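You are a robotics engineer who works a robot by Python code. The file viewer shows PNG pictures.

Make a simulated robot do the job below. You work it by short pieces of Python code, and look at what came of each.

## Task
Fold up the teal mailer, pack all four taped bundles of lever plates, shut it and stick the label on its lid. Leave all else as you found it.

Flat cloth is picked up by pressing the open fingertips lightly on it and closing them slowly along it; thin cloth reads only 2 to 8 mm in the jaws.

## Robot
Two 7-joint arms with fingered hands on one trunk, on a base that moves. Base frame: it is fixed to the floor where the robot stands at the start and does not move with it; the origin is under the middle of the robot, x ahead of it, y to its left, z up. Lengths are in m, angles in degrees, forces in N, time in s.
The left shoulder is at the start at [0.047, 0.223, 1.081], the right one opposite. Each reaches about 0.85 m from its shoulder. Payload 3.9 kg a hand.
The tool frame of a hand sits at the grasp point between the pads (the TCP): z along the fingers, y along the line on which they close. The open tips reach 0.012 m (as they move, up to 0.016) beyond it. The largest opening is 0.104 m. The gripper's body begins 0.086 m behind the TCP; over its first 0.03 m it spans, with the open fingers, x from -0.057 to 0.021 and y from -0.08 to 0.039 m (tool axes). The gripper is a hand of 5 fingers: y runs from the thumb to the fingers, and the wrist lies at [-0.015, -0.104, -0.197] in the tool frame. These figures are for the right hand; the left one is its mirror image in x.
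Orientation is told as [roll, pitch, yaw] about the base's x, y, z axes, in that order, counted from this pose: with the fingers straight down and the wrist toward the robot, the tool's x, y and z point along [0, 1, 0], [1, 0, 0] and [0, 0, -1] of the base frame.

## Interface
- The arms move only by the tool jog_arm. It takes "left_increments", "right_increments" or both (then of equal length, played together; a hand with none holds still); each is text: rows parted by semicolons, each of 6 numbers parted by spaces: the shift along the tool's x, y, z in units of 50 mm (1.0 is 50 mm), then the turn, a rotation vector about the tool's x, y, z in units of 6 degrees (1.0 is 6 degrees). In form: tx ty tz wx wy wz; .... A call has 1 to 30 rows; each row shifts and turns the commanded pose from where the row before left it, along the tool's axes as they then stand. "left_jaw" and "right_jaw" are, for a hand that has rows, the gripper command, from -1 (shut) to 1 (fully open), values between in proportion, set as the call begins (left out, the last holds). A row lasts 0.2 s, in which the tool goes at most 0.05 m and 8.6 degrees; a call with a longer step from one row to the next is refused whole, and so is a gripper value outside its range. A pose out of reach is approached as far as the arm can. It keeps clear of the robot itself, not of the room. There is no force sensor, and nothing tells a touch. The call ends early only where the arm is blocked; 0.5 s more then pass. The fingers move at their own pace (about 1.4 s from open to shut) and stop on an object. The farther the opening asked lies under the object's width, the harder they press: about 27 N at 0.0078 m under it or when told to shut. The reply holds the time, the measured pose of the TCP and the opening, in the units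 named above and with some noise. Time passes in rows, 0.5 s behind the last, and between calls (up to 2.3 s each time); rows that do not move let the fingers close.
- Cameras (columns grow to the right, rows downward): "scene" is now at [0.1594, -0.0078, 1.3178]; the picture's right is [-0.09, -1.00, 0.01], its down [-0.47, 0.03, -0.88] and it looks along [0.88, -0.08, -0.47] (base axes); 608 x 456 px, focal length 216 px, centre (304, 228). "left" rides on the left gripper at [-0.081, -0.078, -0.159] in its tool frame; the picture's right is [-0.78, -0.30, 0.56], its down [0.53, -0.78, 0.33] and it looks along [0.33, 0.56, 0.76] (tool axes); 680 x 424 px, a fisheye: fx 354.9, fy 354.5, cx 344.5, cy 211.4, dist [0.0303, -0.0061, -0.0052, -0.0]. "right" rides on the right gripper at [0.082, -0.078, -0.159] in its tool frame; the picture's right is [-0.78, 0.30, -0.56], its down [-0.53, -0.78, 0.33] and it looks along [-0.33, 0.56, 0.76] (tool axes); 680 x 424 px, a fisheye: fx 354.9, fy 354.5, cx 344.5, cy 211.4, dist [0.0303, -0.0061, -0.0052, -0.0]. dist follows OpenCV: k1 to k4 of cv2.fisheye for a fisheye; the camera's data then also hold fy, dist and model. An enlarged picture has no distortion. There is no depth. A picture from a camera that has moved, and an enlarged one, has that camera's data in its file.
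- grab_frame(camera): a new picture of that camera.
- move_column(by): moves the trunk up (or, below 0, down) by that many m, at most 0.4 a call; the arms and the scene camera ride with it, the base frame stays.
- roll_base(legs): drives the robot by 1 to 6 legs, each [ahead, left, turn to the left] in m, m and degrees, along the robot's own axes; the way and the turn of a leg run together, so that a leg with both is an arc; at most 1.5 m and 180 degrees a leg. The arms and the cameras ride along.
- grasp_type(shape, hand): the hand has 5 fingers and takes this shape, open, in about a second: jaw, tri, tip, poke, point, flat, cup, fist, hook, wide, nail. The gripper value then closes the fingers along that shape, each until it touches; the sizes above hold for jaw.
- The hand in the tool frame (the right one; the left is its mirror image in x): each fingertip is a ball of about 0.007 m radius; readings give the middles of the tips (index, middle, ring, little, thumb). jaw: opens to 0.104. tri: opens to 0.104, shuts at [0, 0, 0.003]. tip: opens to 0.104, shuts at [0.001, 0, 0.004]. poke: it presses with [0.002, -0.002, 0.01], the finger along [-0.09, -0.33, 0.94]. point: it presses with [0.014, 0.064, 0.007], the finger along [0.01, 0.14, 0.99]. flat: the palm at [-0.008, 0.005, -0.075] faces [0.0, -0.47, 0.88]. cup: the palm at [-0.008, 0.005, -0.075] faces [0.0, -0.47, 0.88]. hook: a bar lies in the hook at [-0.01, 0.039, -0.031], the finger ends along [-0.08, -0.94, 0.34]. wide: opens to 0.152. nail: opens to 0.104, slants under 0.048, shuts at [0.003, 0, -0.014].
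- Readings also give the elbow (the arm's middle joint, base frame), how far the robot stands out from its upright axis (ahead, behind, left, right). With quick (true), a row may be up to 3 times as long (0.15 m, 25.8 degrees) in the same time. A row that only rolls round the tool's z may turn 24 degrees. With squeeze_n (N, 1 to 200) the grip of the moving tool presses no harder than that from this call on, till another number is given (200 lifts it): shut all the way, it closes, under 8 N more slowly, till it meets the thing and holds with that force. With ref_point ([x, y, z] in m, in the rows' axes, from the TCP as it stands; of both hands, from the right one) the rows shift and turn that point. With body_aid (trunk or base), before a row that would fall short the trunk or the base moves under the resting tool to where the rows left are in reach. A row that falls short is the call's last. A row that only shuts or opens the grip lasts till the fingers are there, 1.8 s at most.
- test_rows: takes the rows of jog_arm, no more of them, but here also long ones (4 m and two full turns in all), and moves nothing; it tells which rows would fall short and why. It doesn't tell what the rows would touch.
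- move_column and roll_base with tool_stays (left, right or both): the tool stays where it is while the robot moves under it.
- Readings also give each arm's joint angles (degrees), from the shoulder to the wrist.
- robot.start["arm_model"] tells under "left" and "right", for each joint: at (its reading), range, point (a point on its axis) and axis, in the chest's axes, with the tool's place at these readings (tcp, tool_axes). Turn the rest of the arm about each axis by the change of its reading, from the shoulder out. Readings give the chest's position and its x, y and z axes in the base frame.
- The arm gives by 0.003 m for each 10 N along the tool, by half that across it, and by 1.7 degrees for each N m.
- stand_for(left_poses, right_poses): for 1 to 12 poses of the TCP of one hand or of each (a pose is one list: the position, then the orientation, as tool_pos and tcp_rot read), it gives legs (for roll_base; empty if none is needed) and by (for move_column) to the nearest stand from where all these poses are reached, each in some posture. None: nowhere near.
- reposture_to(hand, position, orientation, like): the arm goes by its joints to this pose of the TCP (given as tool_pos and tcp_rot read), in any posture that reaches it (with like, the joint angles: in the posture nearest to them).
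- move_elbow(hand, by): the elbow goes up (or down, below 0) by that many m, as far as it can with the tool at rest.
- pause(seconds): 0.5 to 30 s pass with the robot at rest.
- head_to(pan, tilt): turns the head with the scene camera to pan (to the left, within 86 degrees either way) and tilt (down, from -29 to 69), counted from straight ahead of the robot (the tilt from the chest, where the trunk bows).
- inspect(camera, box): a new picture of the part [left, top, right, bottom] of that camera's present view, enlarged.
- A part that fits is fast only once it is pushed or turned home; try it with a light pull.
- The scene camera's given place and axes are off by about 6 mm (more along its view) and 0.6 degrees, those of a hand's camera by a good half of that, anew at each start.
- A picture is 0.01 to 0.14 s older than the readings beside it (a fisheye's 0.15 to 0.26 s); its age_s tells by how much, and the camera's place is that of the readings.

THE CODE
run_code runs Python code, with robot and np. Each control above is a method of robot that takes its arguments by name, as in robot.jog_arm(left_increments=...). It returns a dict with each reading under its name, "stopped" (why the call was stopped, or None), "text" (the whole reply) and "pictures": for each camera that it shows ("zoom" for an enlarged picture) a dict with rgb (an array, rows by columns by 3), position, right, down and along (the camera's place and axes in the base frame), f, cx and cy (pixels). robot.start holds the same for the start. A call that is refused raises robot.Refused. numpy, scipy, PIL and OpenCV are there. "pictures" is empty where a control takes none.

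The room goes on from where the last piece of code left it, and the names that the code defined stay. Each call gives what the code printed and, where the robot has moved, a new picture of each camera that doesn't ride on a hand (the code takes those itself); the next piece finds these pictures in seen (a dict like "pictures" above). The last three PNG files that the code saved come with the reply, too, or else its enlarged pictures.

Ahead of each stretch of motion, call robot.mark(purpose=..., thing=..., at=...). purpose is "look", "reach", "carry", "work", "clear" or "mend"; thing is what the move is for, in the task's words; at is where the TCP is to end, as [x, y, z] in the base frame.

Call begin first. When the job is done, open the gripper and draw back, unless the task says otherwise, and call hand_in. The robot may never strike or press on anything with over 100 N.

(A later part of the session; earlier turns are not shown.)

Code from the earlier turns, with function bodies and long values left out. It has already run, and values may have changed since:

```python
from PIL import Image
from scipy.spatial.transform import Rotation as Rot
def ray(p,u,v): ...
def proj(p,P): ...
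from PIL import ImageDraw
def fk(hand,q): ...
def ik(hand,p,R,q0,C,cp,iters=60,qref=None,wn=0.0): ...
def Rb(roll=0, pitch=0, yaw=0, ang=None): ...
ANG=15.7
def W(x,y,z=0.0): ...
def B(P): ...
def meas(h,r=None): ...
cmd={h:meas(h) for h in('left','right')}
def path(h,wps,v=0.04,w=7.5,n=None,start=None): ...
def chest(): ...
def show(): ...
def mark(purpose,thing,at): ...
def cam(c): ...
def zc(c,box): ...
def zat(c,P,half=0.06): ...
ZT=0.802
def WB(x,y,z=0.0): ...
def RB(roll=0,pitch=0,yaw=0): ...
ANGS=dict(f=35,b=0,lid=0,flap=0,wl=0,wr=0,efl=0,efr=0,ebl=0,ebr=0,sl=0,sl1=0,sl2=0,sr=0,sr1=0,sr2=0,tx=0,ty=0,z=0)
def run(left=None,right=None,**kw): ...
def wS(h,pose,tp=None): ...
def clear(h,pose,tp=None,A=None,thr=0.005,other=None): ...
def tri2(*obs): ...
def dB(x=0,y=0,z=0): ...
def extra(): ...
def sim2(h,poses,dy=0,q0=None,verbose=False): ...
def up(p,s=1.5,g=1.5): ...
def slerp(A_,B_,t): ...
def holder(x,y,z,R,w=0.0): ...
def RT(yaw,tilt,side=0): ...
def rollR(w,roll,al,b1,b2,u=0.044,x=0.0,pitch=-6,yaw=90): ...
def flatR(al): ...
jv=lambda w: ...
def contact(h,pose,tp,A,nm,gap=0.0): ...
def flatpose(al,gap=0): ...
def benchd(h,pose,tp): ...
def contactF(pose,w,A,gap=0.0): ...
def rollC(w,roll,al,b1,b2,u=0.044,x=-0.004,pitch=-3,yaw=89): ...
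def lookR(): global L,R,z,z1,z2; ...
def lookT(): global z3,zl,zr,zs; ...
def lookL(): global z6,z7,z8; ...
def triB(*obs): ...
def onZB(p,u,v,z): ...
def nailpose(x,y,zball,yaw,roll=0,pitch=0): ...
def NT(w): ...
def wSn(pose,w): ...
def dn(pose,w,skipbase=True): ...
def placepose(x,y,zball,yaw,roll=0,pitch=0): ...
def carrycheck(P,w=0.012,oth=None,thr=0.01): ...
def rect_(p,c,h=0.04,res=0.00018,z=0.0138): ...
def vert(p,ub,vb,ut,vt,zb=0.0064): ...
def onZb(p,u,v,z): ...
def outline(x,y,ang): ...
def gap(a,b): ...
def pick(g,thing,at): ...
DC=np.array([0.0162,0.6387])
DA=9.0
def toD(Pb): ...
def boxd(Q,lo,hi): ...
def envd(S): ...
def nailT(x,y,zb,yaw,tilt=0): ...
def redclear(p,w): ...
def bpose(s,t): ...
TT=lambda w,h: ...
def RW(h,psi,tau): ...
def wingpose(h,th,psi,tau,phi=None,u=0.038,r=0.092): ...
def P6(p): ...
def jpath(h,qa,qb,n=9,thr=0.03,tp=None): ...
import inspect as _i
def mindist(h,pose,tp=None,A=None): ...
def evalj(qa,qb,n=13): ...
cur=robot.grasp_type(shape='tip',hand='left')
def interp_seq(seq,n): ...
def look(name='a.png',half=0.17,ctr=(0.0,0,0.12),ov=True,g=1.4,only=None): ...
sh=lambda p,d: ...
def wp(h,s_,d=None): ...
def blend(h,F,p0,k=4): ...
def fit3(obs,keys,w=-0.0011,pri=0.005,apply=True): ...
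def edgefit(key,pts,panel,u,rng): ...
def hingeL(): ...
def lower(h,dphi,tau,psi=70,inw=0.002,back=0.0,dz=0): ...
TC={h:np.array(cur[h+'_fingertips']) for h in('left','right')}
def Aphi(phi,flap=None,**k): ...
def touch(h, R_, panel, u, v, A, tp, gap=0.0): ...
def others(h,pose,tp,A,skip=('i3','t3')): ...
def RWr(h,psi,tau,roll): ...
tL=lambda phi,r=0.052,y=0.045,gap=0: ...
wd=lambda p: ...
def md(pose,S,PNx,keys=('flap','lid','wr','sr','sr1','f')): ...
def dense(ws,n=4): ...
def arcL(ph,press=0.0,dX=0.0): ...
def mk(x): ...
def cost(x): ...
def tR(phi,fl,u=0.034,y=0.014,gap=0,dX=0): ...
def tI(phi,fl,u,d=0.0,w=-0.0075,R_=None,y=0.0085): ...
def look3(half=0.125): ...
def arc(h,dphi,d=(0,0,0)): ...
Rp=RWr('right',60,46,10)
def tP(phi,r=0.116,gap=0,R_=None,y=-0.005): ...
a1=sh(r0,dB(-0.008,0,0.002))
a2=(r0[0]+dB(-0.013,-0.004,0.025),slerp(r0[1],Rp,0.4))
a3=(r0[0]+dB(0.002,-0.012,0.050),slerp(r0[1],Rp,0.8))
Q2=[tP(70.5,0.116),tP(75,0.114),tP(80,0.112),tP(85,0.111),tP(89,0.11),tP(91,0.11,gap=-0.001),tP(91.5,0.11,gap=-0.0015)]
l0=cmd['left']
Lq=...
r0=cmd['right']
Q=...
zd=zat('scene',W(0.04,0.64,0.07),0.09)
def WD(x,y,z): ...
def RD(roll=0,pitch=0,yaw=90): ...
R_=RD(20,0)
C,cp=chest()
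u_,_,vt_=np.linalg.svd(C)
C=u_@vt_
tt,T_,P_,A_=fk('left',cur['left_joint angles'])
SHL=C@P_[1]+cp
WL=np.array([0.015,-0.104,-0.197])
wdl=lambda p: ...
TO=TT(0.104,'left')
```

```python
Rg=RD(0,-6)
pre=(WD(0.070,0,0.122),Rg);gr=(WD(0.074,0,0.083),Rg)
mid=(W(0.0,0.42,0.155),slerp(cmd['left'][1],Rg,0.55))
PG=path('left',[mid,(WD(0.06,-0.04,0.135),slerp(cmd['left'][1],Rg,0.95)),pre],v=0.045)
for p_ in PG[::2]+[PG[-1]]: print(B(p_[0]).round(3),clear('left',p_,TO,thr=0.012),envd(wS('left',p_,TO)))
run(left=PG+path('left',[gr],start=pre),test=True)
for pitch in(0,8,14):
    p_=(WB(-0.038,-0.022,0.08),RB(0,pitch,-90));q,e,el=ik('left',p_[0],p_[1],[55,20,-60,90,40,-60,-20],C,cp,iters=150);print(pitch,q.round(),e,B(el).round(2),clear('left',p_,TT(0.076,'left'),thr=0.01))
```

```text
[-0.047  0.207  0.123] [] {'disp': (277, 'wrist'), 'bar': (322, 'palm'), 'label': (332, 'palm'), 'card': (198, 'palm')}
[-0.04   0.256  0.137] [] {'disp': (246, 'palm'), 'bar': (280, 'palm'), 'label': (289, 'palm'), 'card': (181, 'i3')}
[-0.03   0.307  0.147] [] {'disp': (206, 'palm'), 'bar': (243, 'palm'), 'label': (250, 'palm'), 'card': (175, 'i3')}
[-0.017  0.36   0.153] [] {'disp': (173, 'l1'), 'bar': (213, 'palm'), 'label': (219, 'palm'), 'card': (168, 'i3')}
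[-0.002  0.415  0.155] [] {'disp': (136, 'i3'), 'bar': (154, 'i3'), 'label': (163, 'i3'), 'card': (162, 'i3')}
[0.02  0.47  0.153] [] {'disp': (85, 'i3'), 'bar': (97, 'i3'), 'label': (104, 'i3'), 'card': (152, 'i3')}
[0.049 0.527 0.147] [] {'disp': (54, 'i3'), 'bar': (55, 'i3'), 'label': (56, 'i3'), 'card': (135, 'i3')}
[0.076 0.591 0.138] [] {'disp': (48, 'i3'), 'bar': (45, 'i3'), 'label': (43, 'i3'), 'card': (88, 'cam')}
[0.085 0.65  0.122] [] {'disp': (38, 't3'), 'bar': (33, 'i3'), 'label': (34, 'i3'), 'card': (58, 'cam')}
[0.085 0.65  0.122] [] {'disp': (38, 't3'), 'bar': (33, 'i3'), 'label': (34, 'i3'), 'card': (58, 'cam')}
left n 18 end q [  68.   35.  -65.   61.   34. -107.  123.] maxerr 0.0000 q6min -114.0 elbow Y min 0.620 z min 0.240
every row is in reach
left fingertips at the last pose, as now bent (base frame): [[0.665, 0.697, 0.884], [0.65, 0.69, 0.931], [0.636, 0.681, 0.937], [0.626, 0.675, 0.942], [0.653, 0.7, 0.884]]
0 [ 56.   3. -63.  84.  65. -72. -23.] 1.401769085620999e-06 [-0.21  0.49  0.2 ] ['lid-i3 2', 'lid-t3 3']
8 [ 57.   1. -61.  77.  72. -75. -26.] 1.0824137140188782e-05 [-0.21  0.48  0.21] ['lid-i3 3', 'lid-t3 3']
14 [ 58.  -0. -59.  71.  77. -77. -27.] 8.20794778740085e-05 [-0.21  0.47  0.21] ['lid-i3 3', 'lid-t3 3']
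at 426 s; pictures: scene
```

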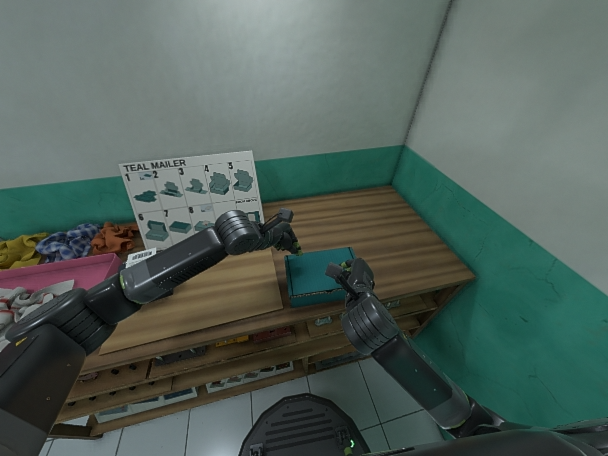

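```python
park=(WB(0.01,-0.19,0.125),RWr('right',38,42,5))
PRk=path('right',[(WB(-0.005,-0.10,0.122),RWr('right',52,45,8)),park],v=0.02)
print([round(float(wd(p_)),3) for p_ in PRk],[clear('right',p_,TC['right'],thr=0.012) for p_ in PRk])
q=sim2('right',PRk)
mark('reach','label',gr[0])
run(left=PG,right=PRk,left_jaw=jv(0.1),squeeze_n=200,quiet=True)
show();print(extra(),cur['left_fingertips'])
pl=cam('left');Image.fromarray(up(pl,2,1.3)).save('a.png')
zd=zat('scene',WD(0.04,0,0.09),0.09);Image.fromarray(up(zd,2,1.2)).save('z.png')
```

```text
[0.269, 0.27, 0.272, 0.275, 0.281, 0.29, 0.301, 0.314, 0.329, 0.337] [[], [], [], [], [], [], [], [], [], []]
right n 10 end q [ -9.  60.  -1. 123.  31. -40.  90.] maxerr 0.0000 q4 123.0 137.0 q6min -84.0 elbow Y min -0.214 z min 0.081
left B [0.0871 0.6484 0.1215] err mm [ 1.8 -1.3 -0.5] deg 0.3 w 0.0949 q [75.7, 37.9, -72.7, 65.1, 42.0, -109.4, 124.8] elb [-0.2   0.67  0.32]
right B [-0.0888 -0.0568  0.1254] err mm [0.2 0.6 0.4] deg 0.4 w 0.0047 q [-10.3, 61.1, -0.3, 123.7, 31.2, -39.8, 91.1] elb [-0.56 -0.22  0.23]
['time_s: 430.2'] [[0.0003, 0.0529, 0.0037], [0.009, -0.0036, -0.0468], [0.0249, -0.007, -0.0549], [0.0365, -0.0082, -0.0622], [0.0004, -0.0585, 0.0023]]
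at 430 s; pictures: scene, a.png, z.png
```

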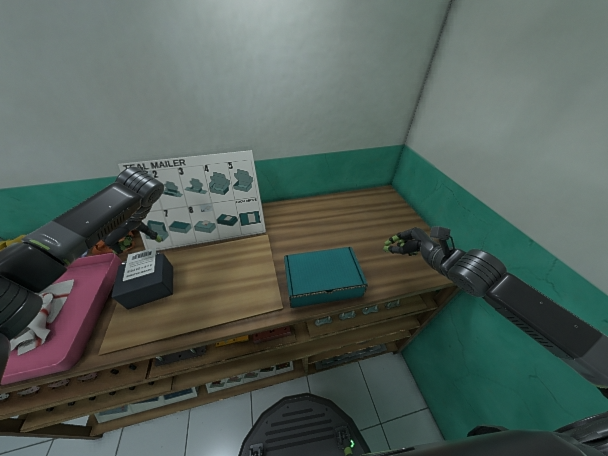

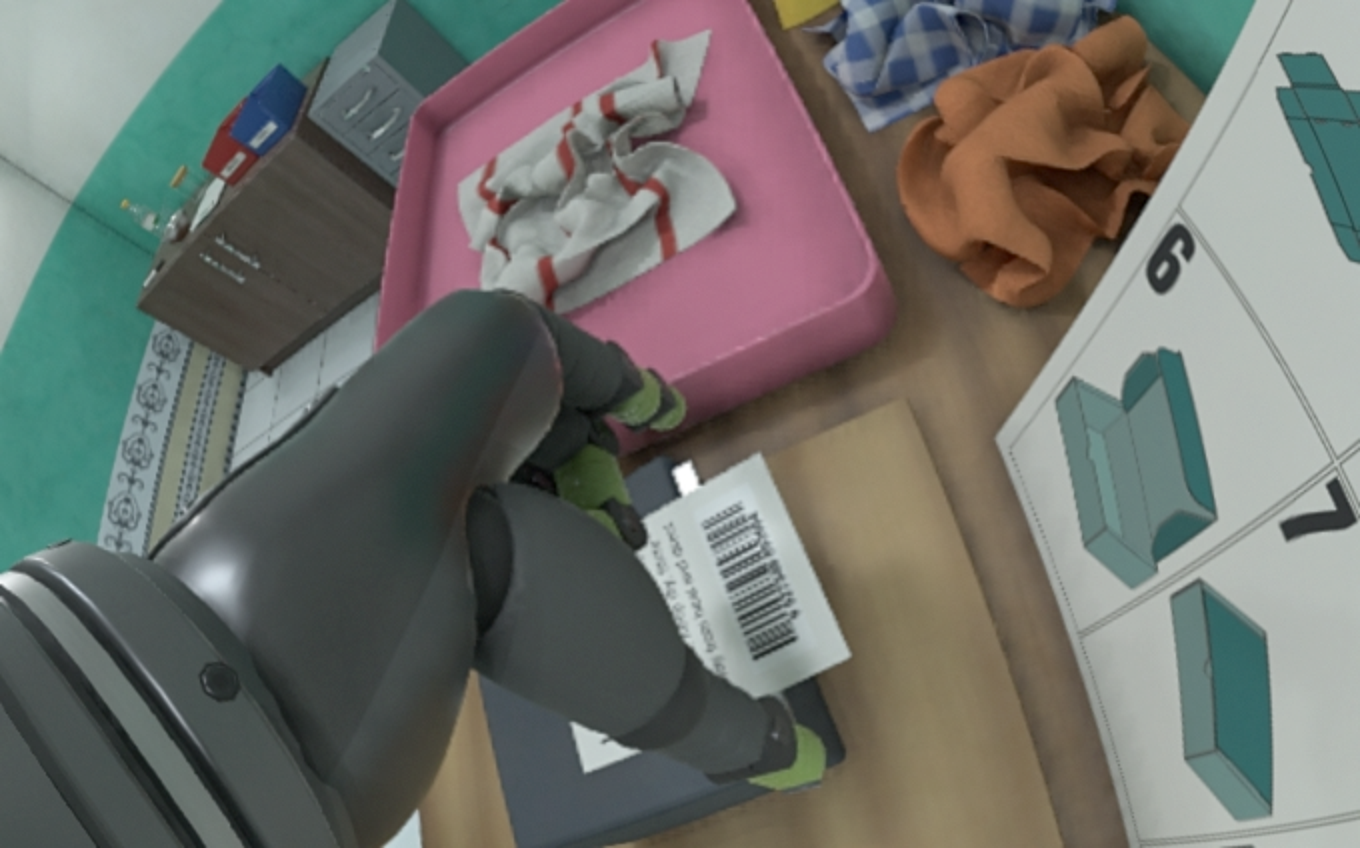

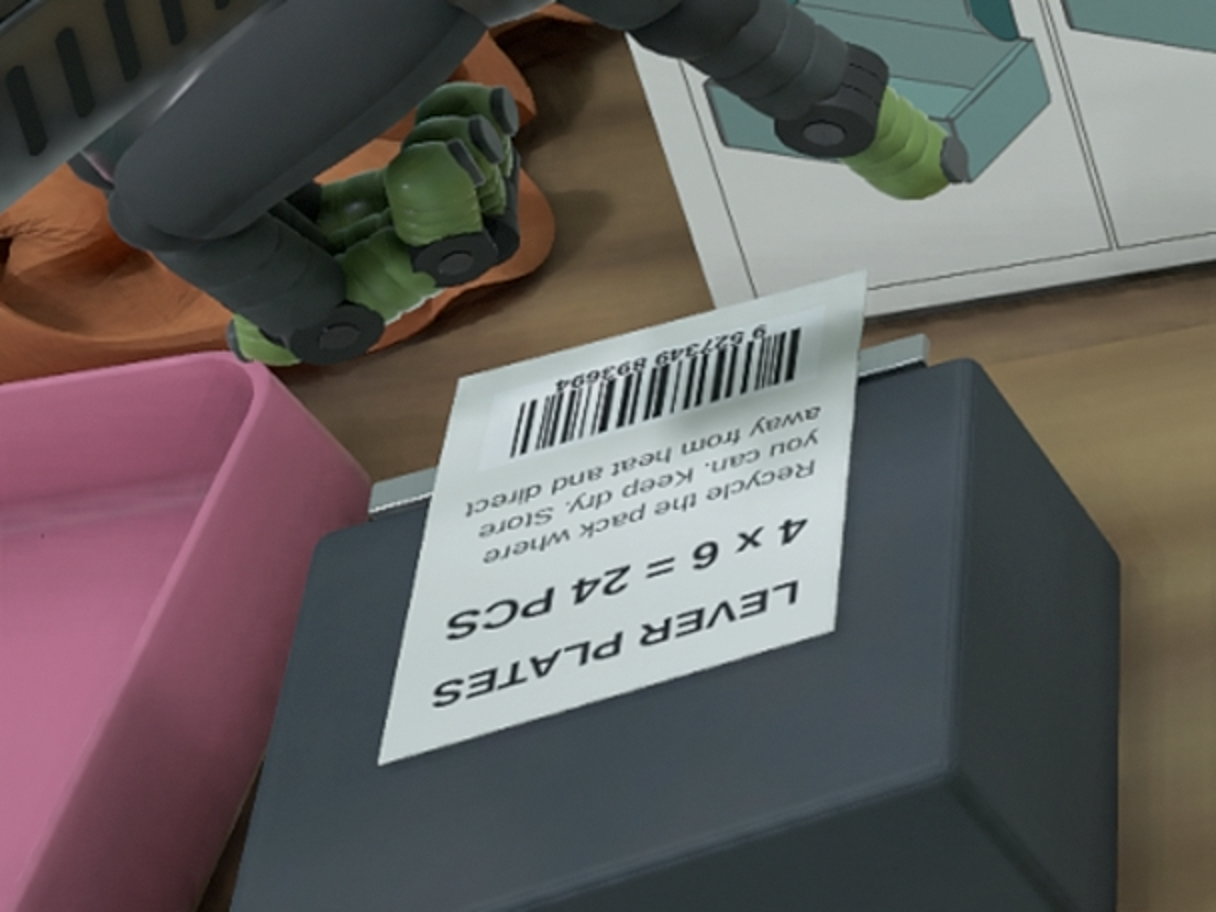

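```python
h1=zc('left',[270,200,460,400]);Image.fromarray(up(h1,1.8,1.1)).save('a.png')
h2=zc('left',[380,300,440,360]);h3=zc('left',[325,210,390,270]);Image.fromarray(np.hstack([up(h2,1.1,1.1),up(h3,1.1,1.1)])).save('b.png')
z1=zat('scene',WD(0.07,-0.038,0.08),0.025);z2=zat('scene',WD(-0.013,-0.038,0.08),0.025);Image.fromarray(np.hstack([up(z1,1.2,1.1),up(z2,1.2,1.1)])).save('z.png')
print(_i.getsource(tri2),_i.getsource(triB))
```

```text
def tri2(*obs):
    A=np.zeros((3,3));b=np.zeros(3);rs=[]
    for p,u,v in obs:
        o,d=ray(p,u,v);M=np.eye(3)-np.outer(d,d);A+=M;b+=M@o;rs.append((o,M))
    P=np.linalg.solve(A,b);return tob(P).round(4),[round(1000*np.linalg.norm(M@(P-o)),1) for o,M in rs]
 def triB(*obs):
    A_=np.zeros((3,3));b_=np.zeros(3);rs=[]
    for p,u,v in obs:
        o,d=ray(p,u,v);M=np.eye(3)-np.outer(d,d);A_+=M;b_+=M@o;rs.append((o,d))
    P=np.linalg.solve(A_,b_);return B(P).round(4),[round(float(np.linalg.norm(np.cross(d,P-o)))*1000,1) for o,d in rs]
at 430 s; pictures: a.png, b.png, z.png
```

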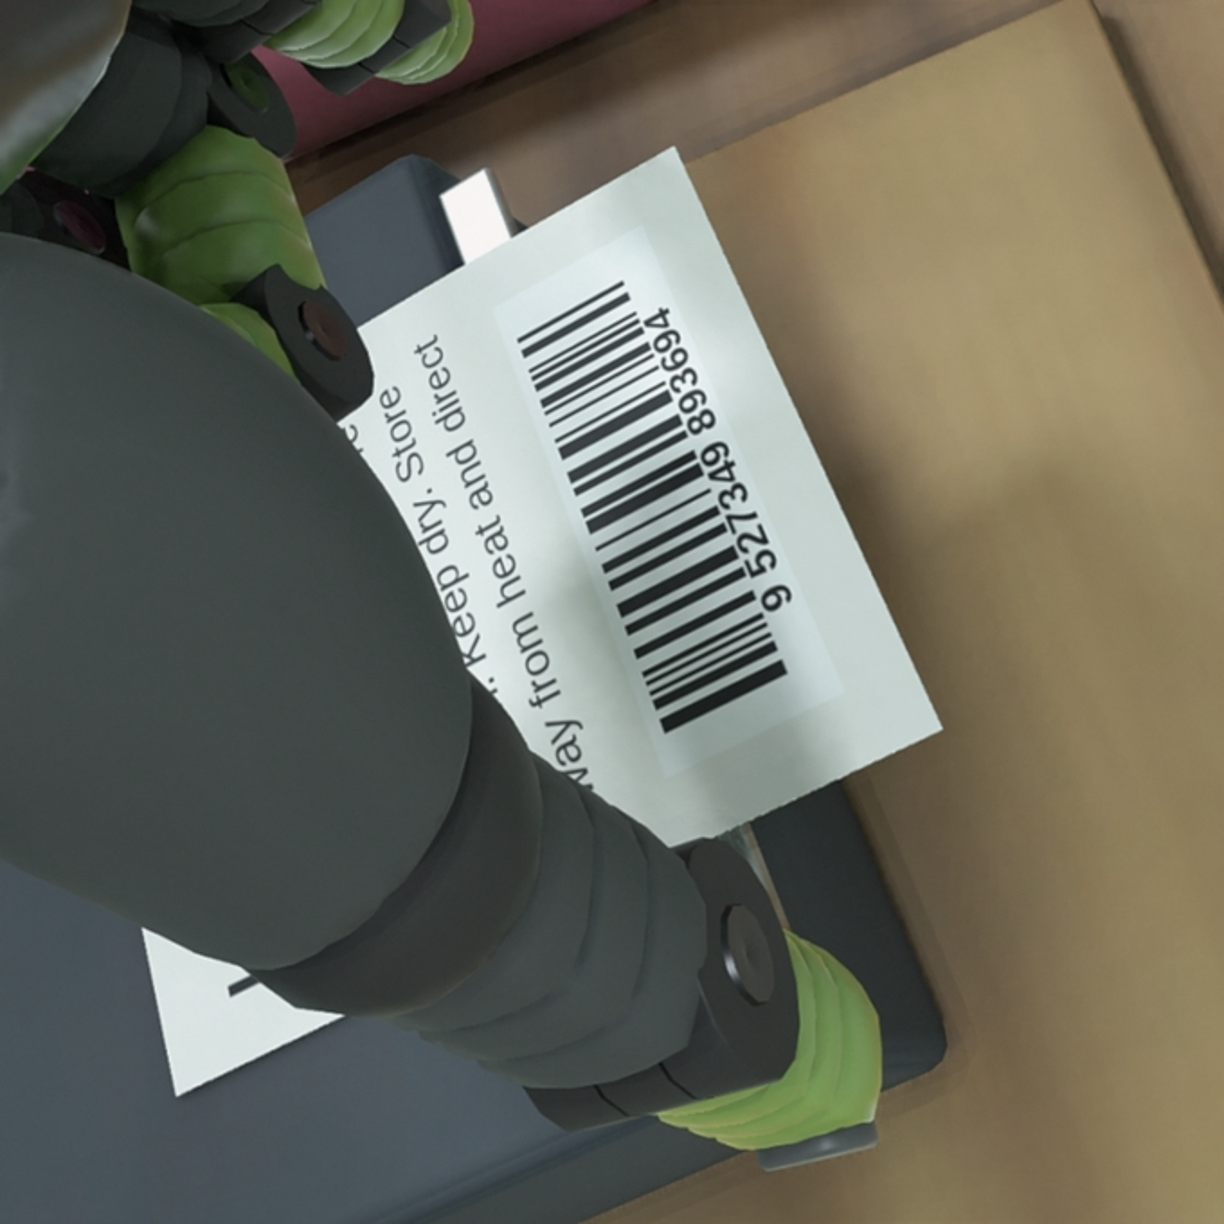

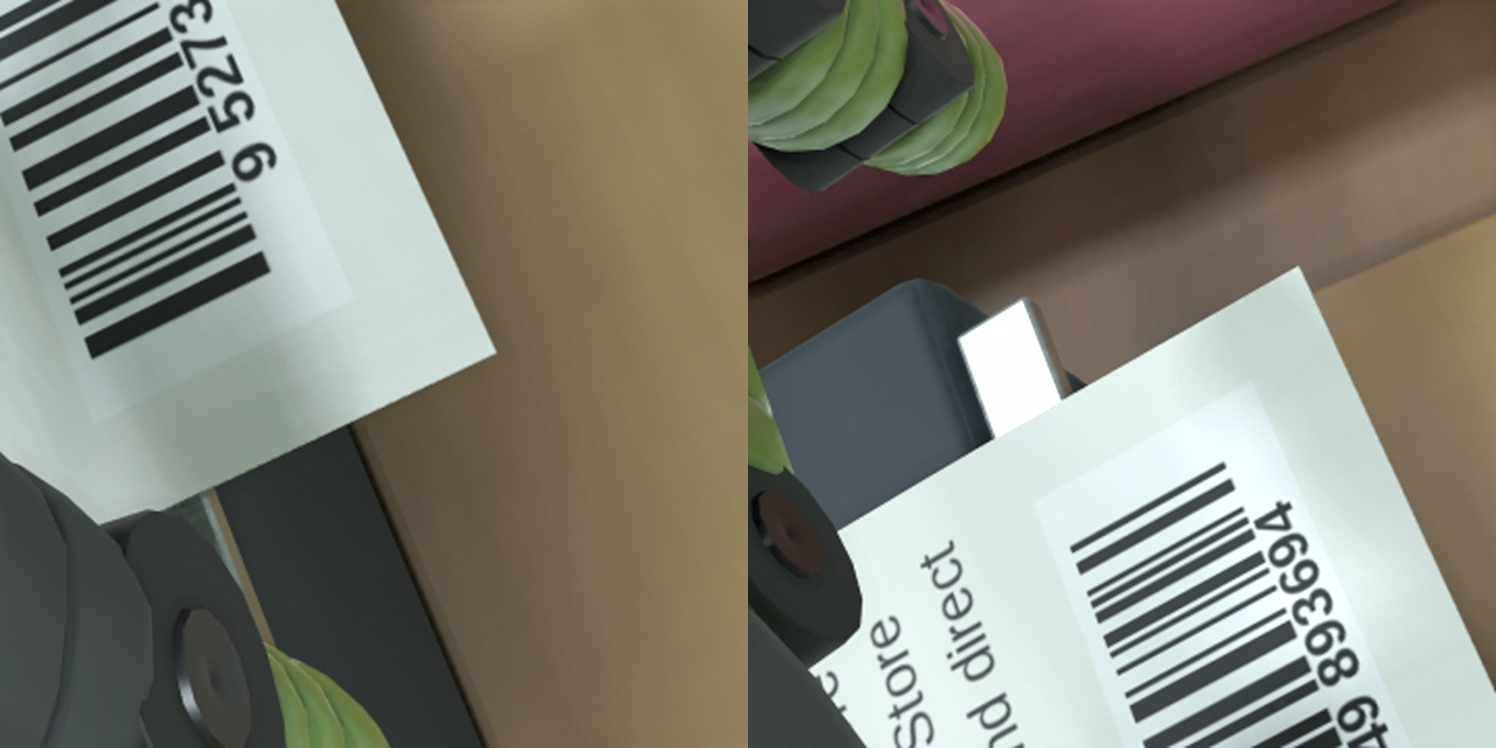

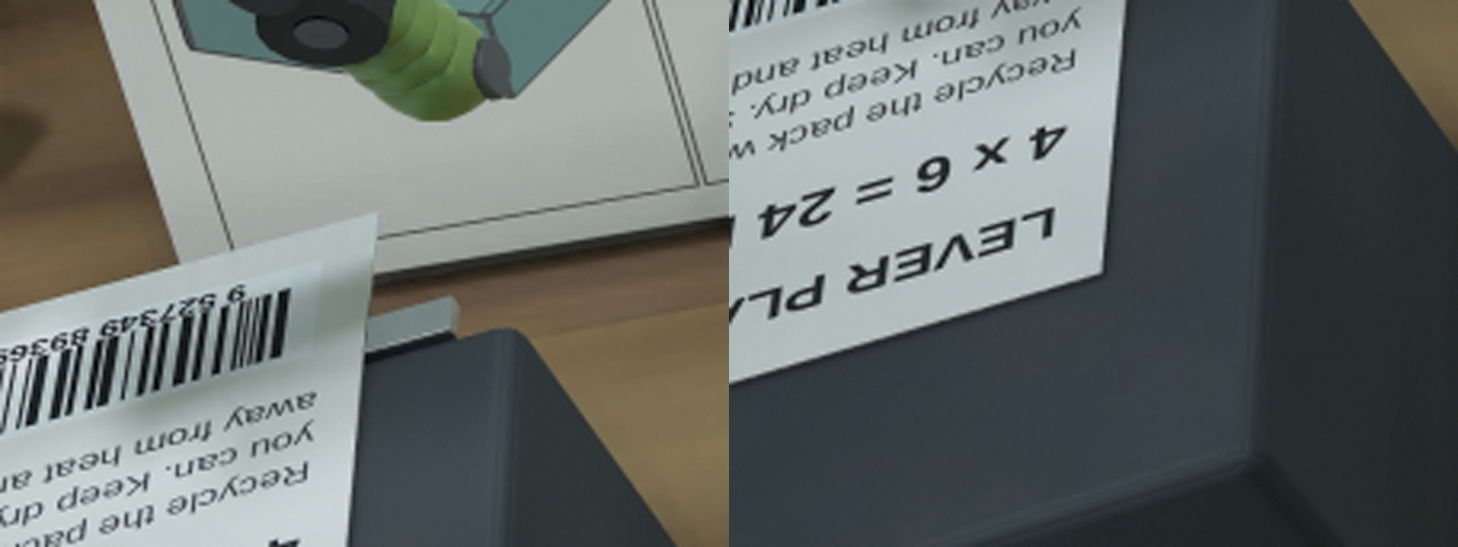

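```python
def tD(*o):
    P,e=triB(*o);return toD(P)[0].round(4),e
print('far right',tD((zd,866/2,270/2),(h1,941/1.8,729/1.8)))
print('far left',tD((zd,459/2,379/2),(h1,675/1.8,147/1.8)))
print('near right',tD((zd,834/2,630/2),(h1,176/1.8,1095/1.8)))
print('bar left far',tD((zd,374/2,484/2),(h1,489/1.8,169/1.8)))
for nm,(u,v) in(('nl',(379,765)),('nr',(834,630)),('fl',(459,379)),('fr',(866,270))):
    o,d=ray(zd,u/2,v/2);t=(ZT+0.08-o[2])/d[2];print(nm,toD(B(o+t*d))[0].round(4))
for nm,(u,v) in(('nr',(176,1095)),('fl',(675,147)),('fr',(941,729))):
    o,d=ray(h1,u/1.8,v/1.8);t=(ZT+0.08-o[2])/d[2];print('hand',nm,toD(B(o+t*d))[0].round(4))
# thumb ball seen by the head camera
P=cmd['left'][0]+cmd['left'][1]@np.array(cur['left_fingertips'][4]);print(proj(zd,P)*2,proj(h1,P)*1.8)
```

```text
far right (array([ 0.0878, -0.0357,  0.0789]), [1.0, 1.0])
far left (array([0.0877, 0.0401, 0.0793]), [1.3, 1.3])
near right (array([-0.0122, -0.0364,  0.0809]), [1.3, 1.3])
bar left far (array([0.0637, 0.0516, 0.0794]), [1.2, 1.2])
nl [-0.0119  0.0383  0.08  ]
nr [-0.0115 -0.0374  0.08  ]
fl [0.0862 0.038  0.08  ]
fr [ 0.0865 -0.0373  0.08  ]
hand nr [-0.0133 -0.035   0.08  ]
hand fl [0.0877 0.0412 0.08  ]
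hand fr [ 0.0878 -0.0349  0.08  ]
[[882.9292 169.3404]] [[ 736.4426 1041.6371]]
at 430 s; pictures: none, as the robot has not moved
```

```python
gr=(WD(0.0745,0.0045,0.081),Rg)
PD=path('left',[(WD(0.074,0.004,0.098),Rg),gr],v=[0.014,0.009])
print([envd(wS('left',p_,cur['left_fingertips'])) for p_ in PD[-2:]])
mark('reach','label',gr[0])
run(left=PD,quiet=True);show()
h1=zc('left',[270,170,470,410]);Image.fromarray(up(h1,1.6,1.1)).save('a.png')
zd=zat('scene',WD(0.05,0,0.085),0.07);Image.fromarray(up(zd,2,1.2)).save('z.png')
```

```text
[{'disp': (14, 'i3'), 'bar': (7, 't3'), 'label': (9, 't3'), 'card': (45, 'cam')}, {'disp': (14, 't3'), 'bar': (7, 't3'), 'label': (9, 't3'), 'card': (44, 'cam')}]
left B [0.0881 0.6536 0.0805] err mm [-1.  -1.2 -0.5] deg 0.3 w 0.0949 q [71.8, 37.0, -72.8, 62.2, 40.5, -104.8, 125.5] elb [-0.2   0.67  0.29]
right B [-0.0888 -0.0568  0.1252] err mm [0.2 0.6 0.2] deg 0.4 w 0.0047 q [-10.3, 61.1, -0.3, 123.6, 31.2, -39.8, 91.2] elb [-0.56 -0.22  0.23]
at 432 s; pictures: scene, a.png, z.png
```

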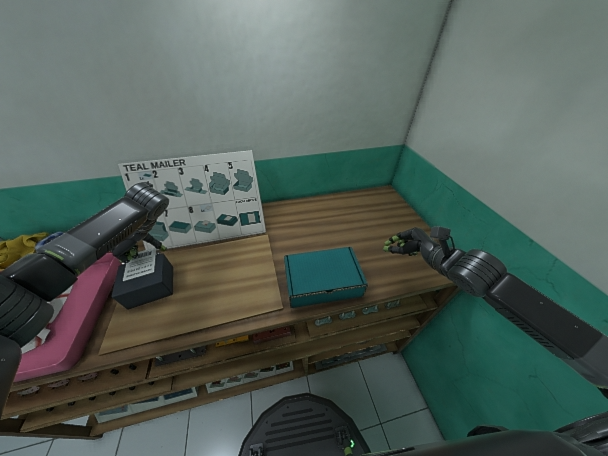

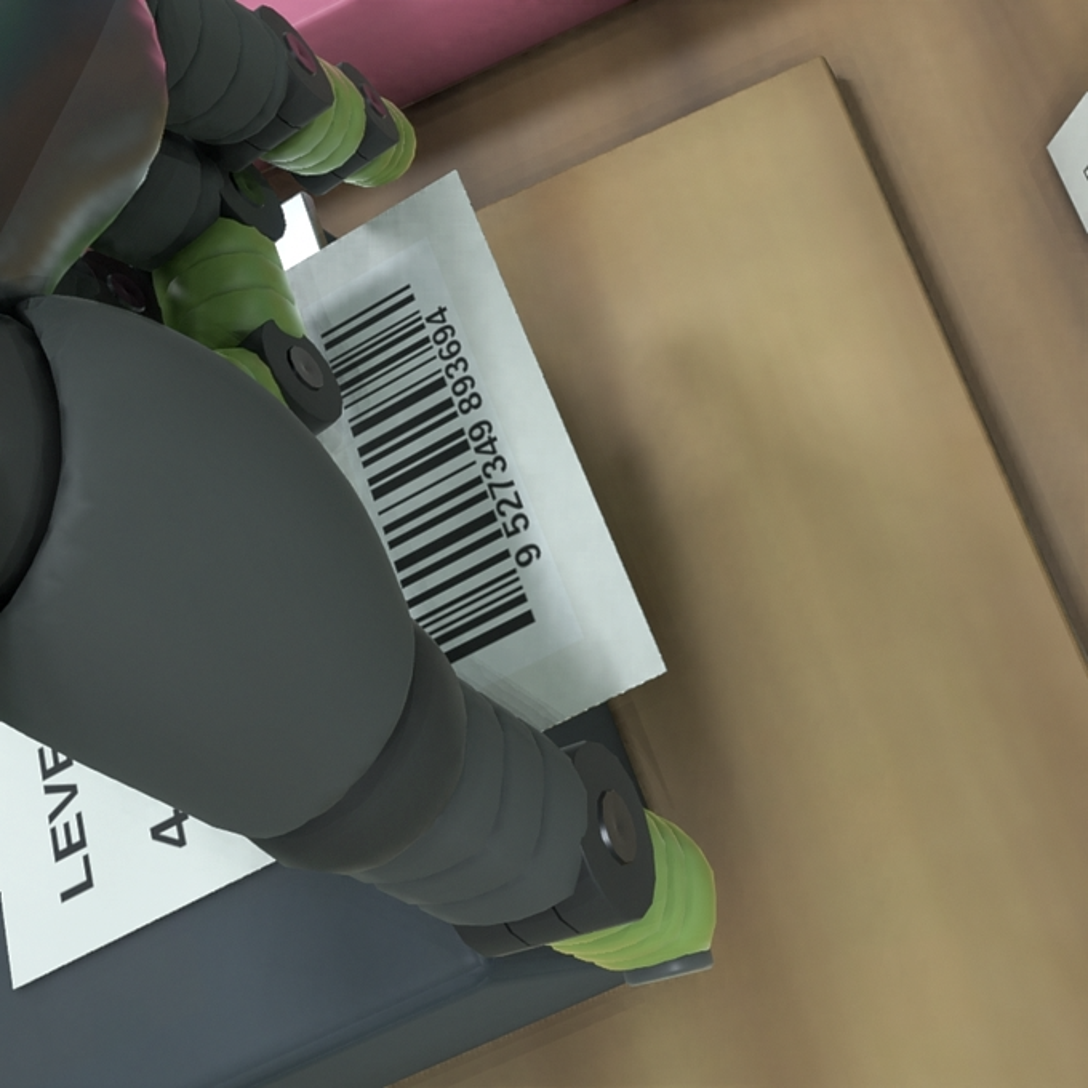

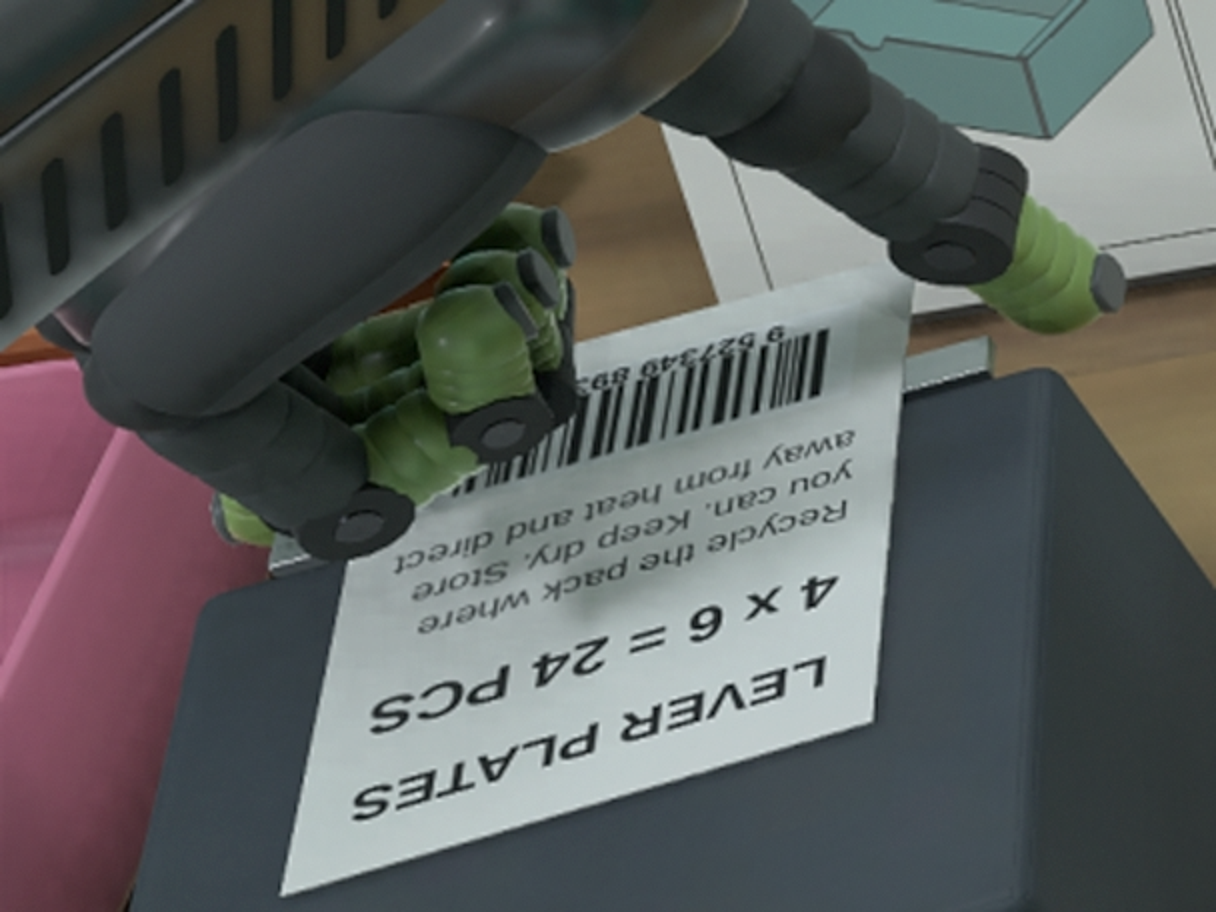

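```python
h1o=h1
m_=meas('left')
def toT(P,m=None):
    m=m or meas('left');return m[1].T@(P-m[0])
def triW(*obs):
    A_=np.zeros((3,3));b_=np.zeros(3)
    for p,u,v in obs:
        o,d=ray(p,u,v);M=np.eye(3)-np.outer(d,d);A_+=M;b_+=M@o
    return np.linalg.solve(A_,b_)
P=triW((zd,873/2,722/2),(h1,13/1.6,988/1.6));print('near right',toD(B(P))[0].round(4))
for zz in(0.078,0.0795,0.081):
    pts={}
    for nm,(u,v) in(('nr',(13,988)),('fl',(457,170)),('fr',(666,670))):
        o,d=ray(h1,u/1.6,v/1.6);t=(ZT+zz-o[2])/d[2];pts[nm]=o+t*d
    print(zz,{k:toT(v).round(4) for k,v in pts.items()},np.linalg.norm(pts['fl']-pts['fr']).round(4),np.linalg.norm(pts['nr']-pts['fr']).round(4))
I=Image.fromarray(up(h1,1.6,1.1));d_=ImageDraw.Draw(I);J=Image.fromarray(up(zd,2,1.2));e_=ImageDraw.Draw(J)
for k in(0,4):
    P=m_[0]+m_[1]@np.array(cur['left_fingertips'][k])
    for im,p,s_ in((d_,h1,1.6),(e_,zd,2)):
        u,v=proj(p,P)[0]*s_;r=0.007/((P-p['position'])@p['along'])*p['f']*s_;im.ellipse([u-r,v-r,u+r,v+r],outline=(255,0,0))
I.save('a.png');J.save('z.png');print(cur['left_fingertips'])
```

```text
near right [-0.0123 -0.0358  0.0806]
0.078 {'nr': array([ 0.0884, -0.0372, -0.0067]), 'fl': array([-0.013 ,  0.0399,  0.004 ]), 'fr': array([-0.0135, -0.0367,  0.0038])} 0.0767 0.1024
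0.0795 {'nr': array([ 0.0869, -0.0375, -0.0081]), 'fl': array([-0.0136,  0.0389,  0.0026]), 'fr': array([-0.0141, -0.0371,  0.0023])} 0.076 0.1015
0.081 {'nr': array([ 0.0854, -0.0379, -0.0095]), 'fl': array([-0.0142,  0.0379,  0.0011]), 'fr': array([-0.0147, -0.0374,  0.0009])} 0.0753 0.1006
[[0.0003, 0.0529, 0.0037], [0.009, -0.0036, -0.0468], [0.0249, -0.007, -0.0549], [0.0365, -0.0082, -0.0622], [0.0004, -0.0585, 0.0023]]
at 432 s; pictures: a.png, z.png
```

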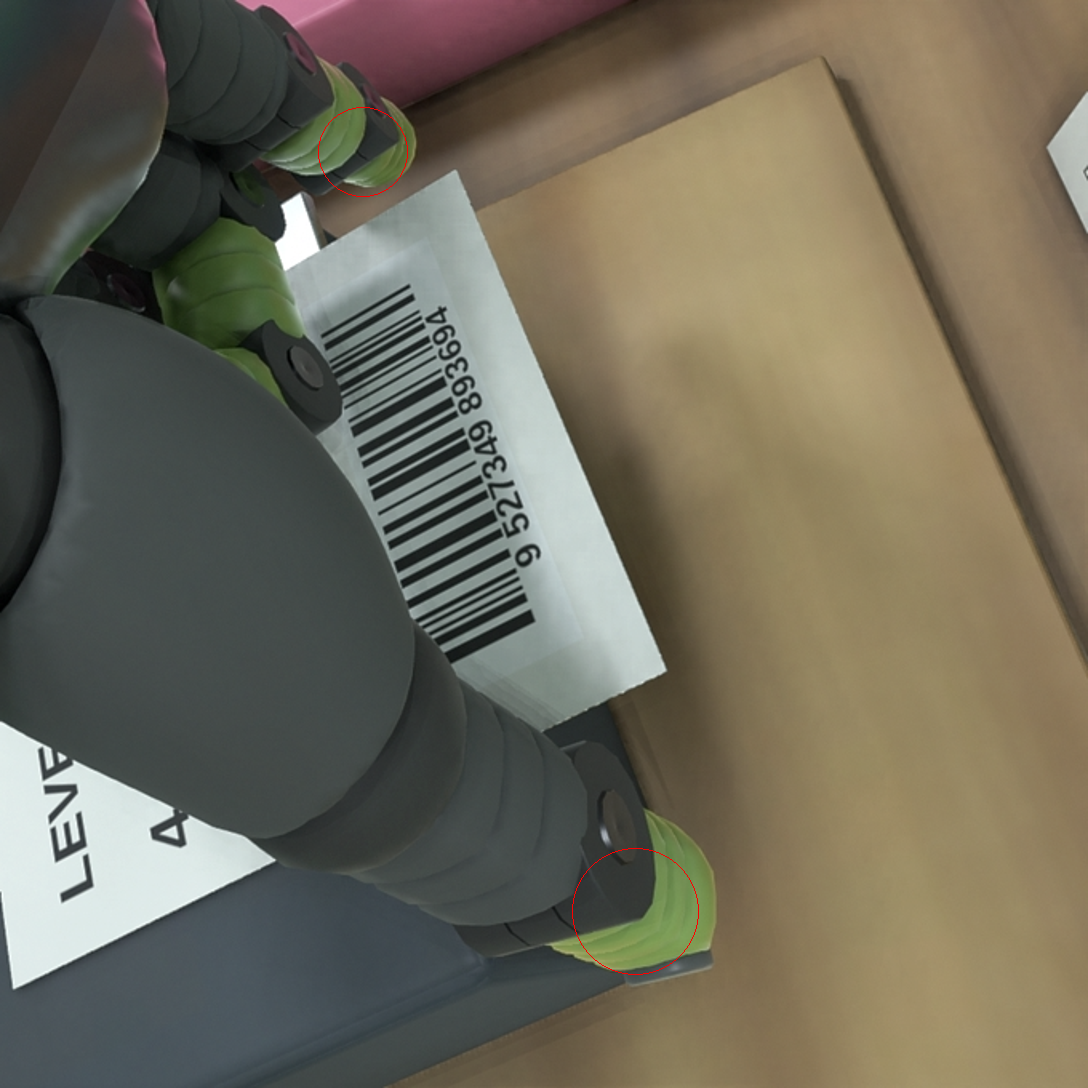

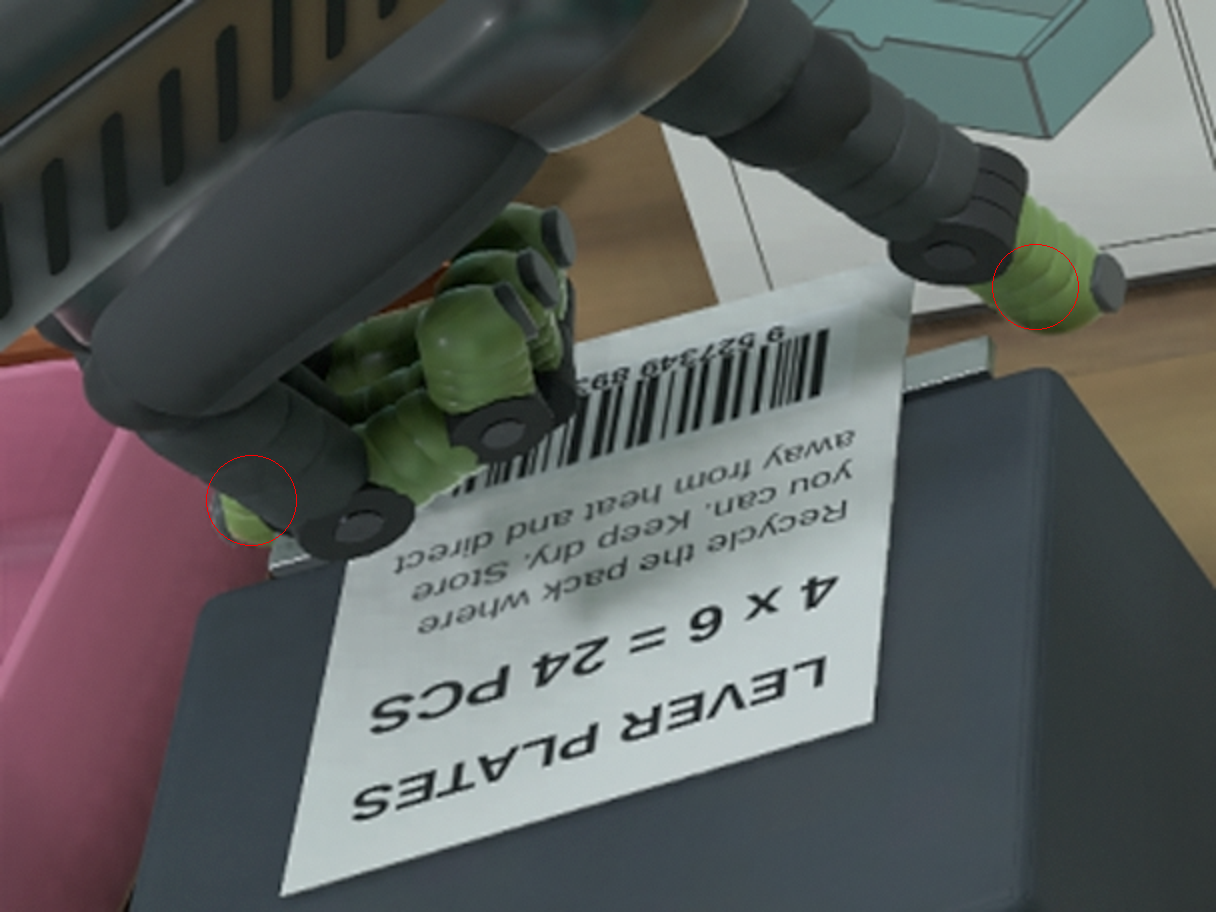

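```python
gr=(WD(0.075,0.007,0.0805),Rg)
run(left=[gr]*4,left_jaw=jv(0.071),squeeze_n=4,quiet=True);show();print(cur['left_fingertips'])
def lookL(P=None):
    h1=zc('left',[250,160,480,420]);Image.fromarray(up(h1,1.6,1.1)).save('a.png')
    m=meas('left');zd=zat('scene',m[0]+m[1]@np.array([0.025,0,0]) if P is None else P,0.07);Image.fromarray(up(zd,2,1.2)).save('z.png');return h1,zd
h1,zd=lookL()
```

```text
left B [0.0893 0.6575 0.0805] err mm [ 0.1  0.1 -0. ] deg 0.3 w 0.0692 q [71.8, 37.2, -72.8, 62.0, 40.4, -104.5, 125.2] elb [-0.2   0.67  0.3 ]
right B [-0.0887 -0.0567  0.1252] err mm [0.2 0.7 0.2] deg 0.4 w 0.0047 q [-10.3, 61.0, -0.3, 123.6, 31.2, -39.8, 91.1] elb [-0.56 -0.21  0.22]
[[0.0005, 0.042, 0.0037], [0.009, -0.0037, -0.0491], [0.0246, -0.0064, -0.0565], [0.0363, -0.008, -0.0635], [0.0005, -0.0414, 0.003]]
at 433 s; pictures: scene, a.png, z.png
```

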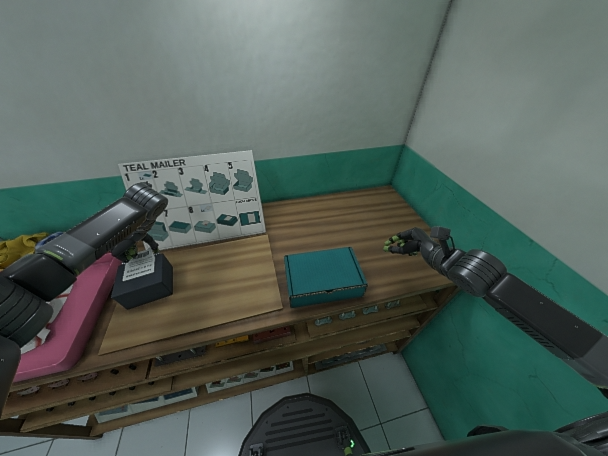

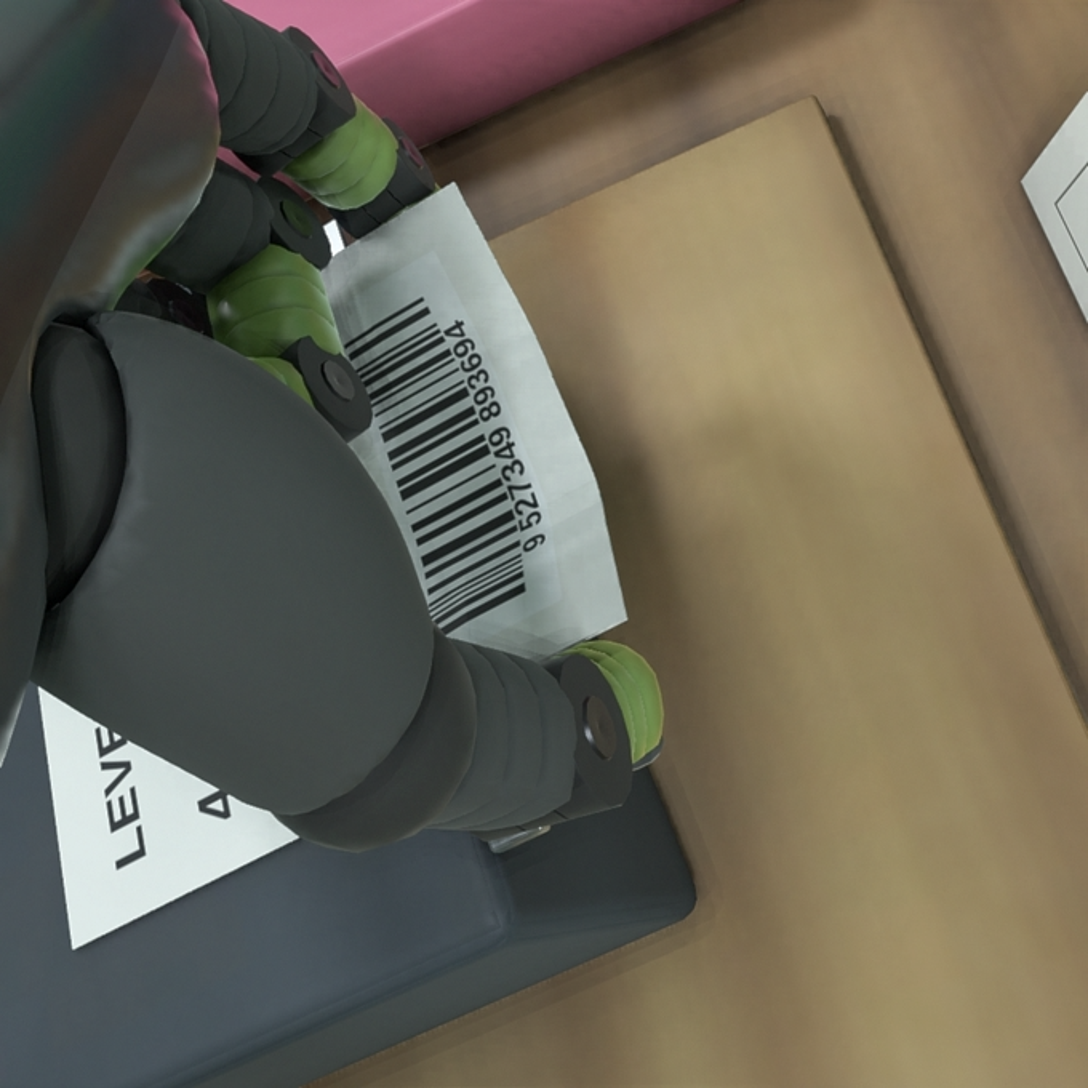

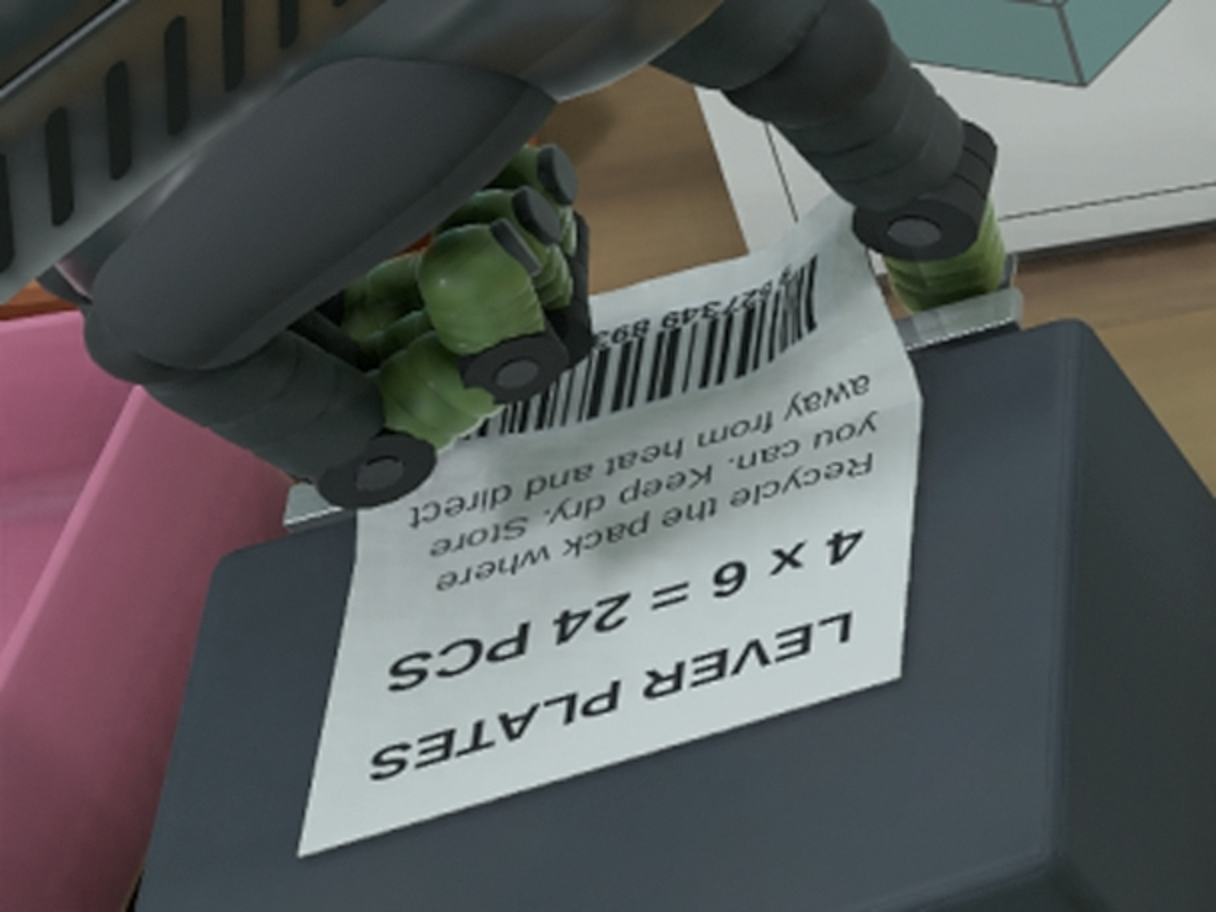

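```python
up1=(WD(0.075,0.006,0.108),Rg)
mark('mend','label',up1[0])
run(left=[gr,gr]+path('left',[up1],n=3),left_jaw=jv(0.09),quiet=True);show()
h1,zd=lookL(WD(0.05,0,0.085))
pl=cam('left');Image.fromarray(up(pl,2,1.3)).save('b.png')
```

```text
left B [0.0891 0.6545 0.1078] err mm [-0.2 -1.9 -0.2] deg 0.2 w 0.0895 q [74.0, 37.6, -71.8, 63.5, 40.6, -107.6, 124.1] elb [-0.21  0.67  0.31]
right B [-0.0888 -0.0569  0.1252] err mm [0.1 0.5 0.2] deg 0.4 w 0.0047 q [-10.3, 61.0, -0.3, 123.6, 31.2, -39.8, 91.1] elb [-0.56 -0.21  0.23]
at 435 s; pictures: scene, a.png, z.png, b.png
```

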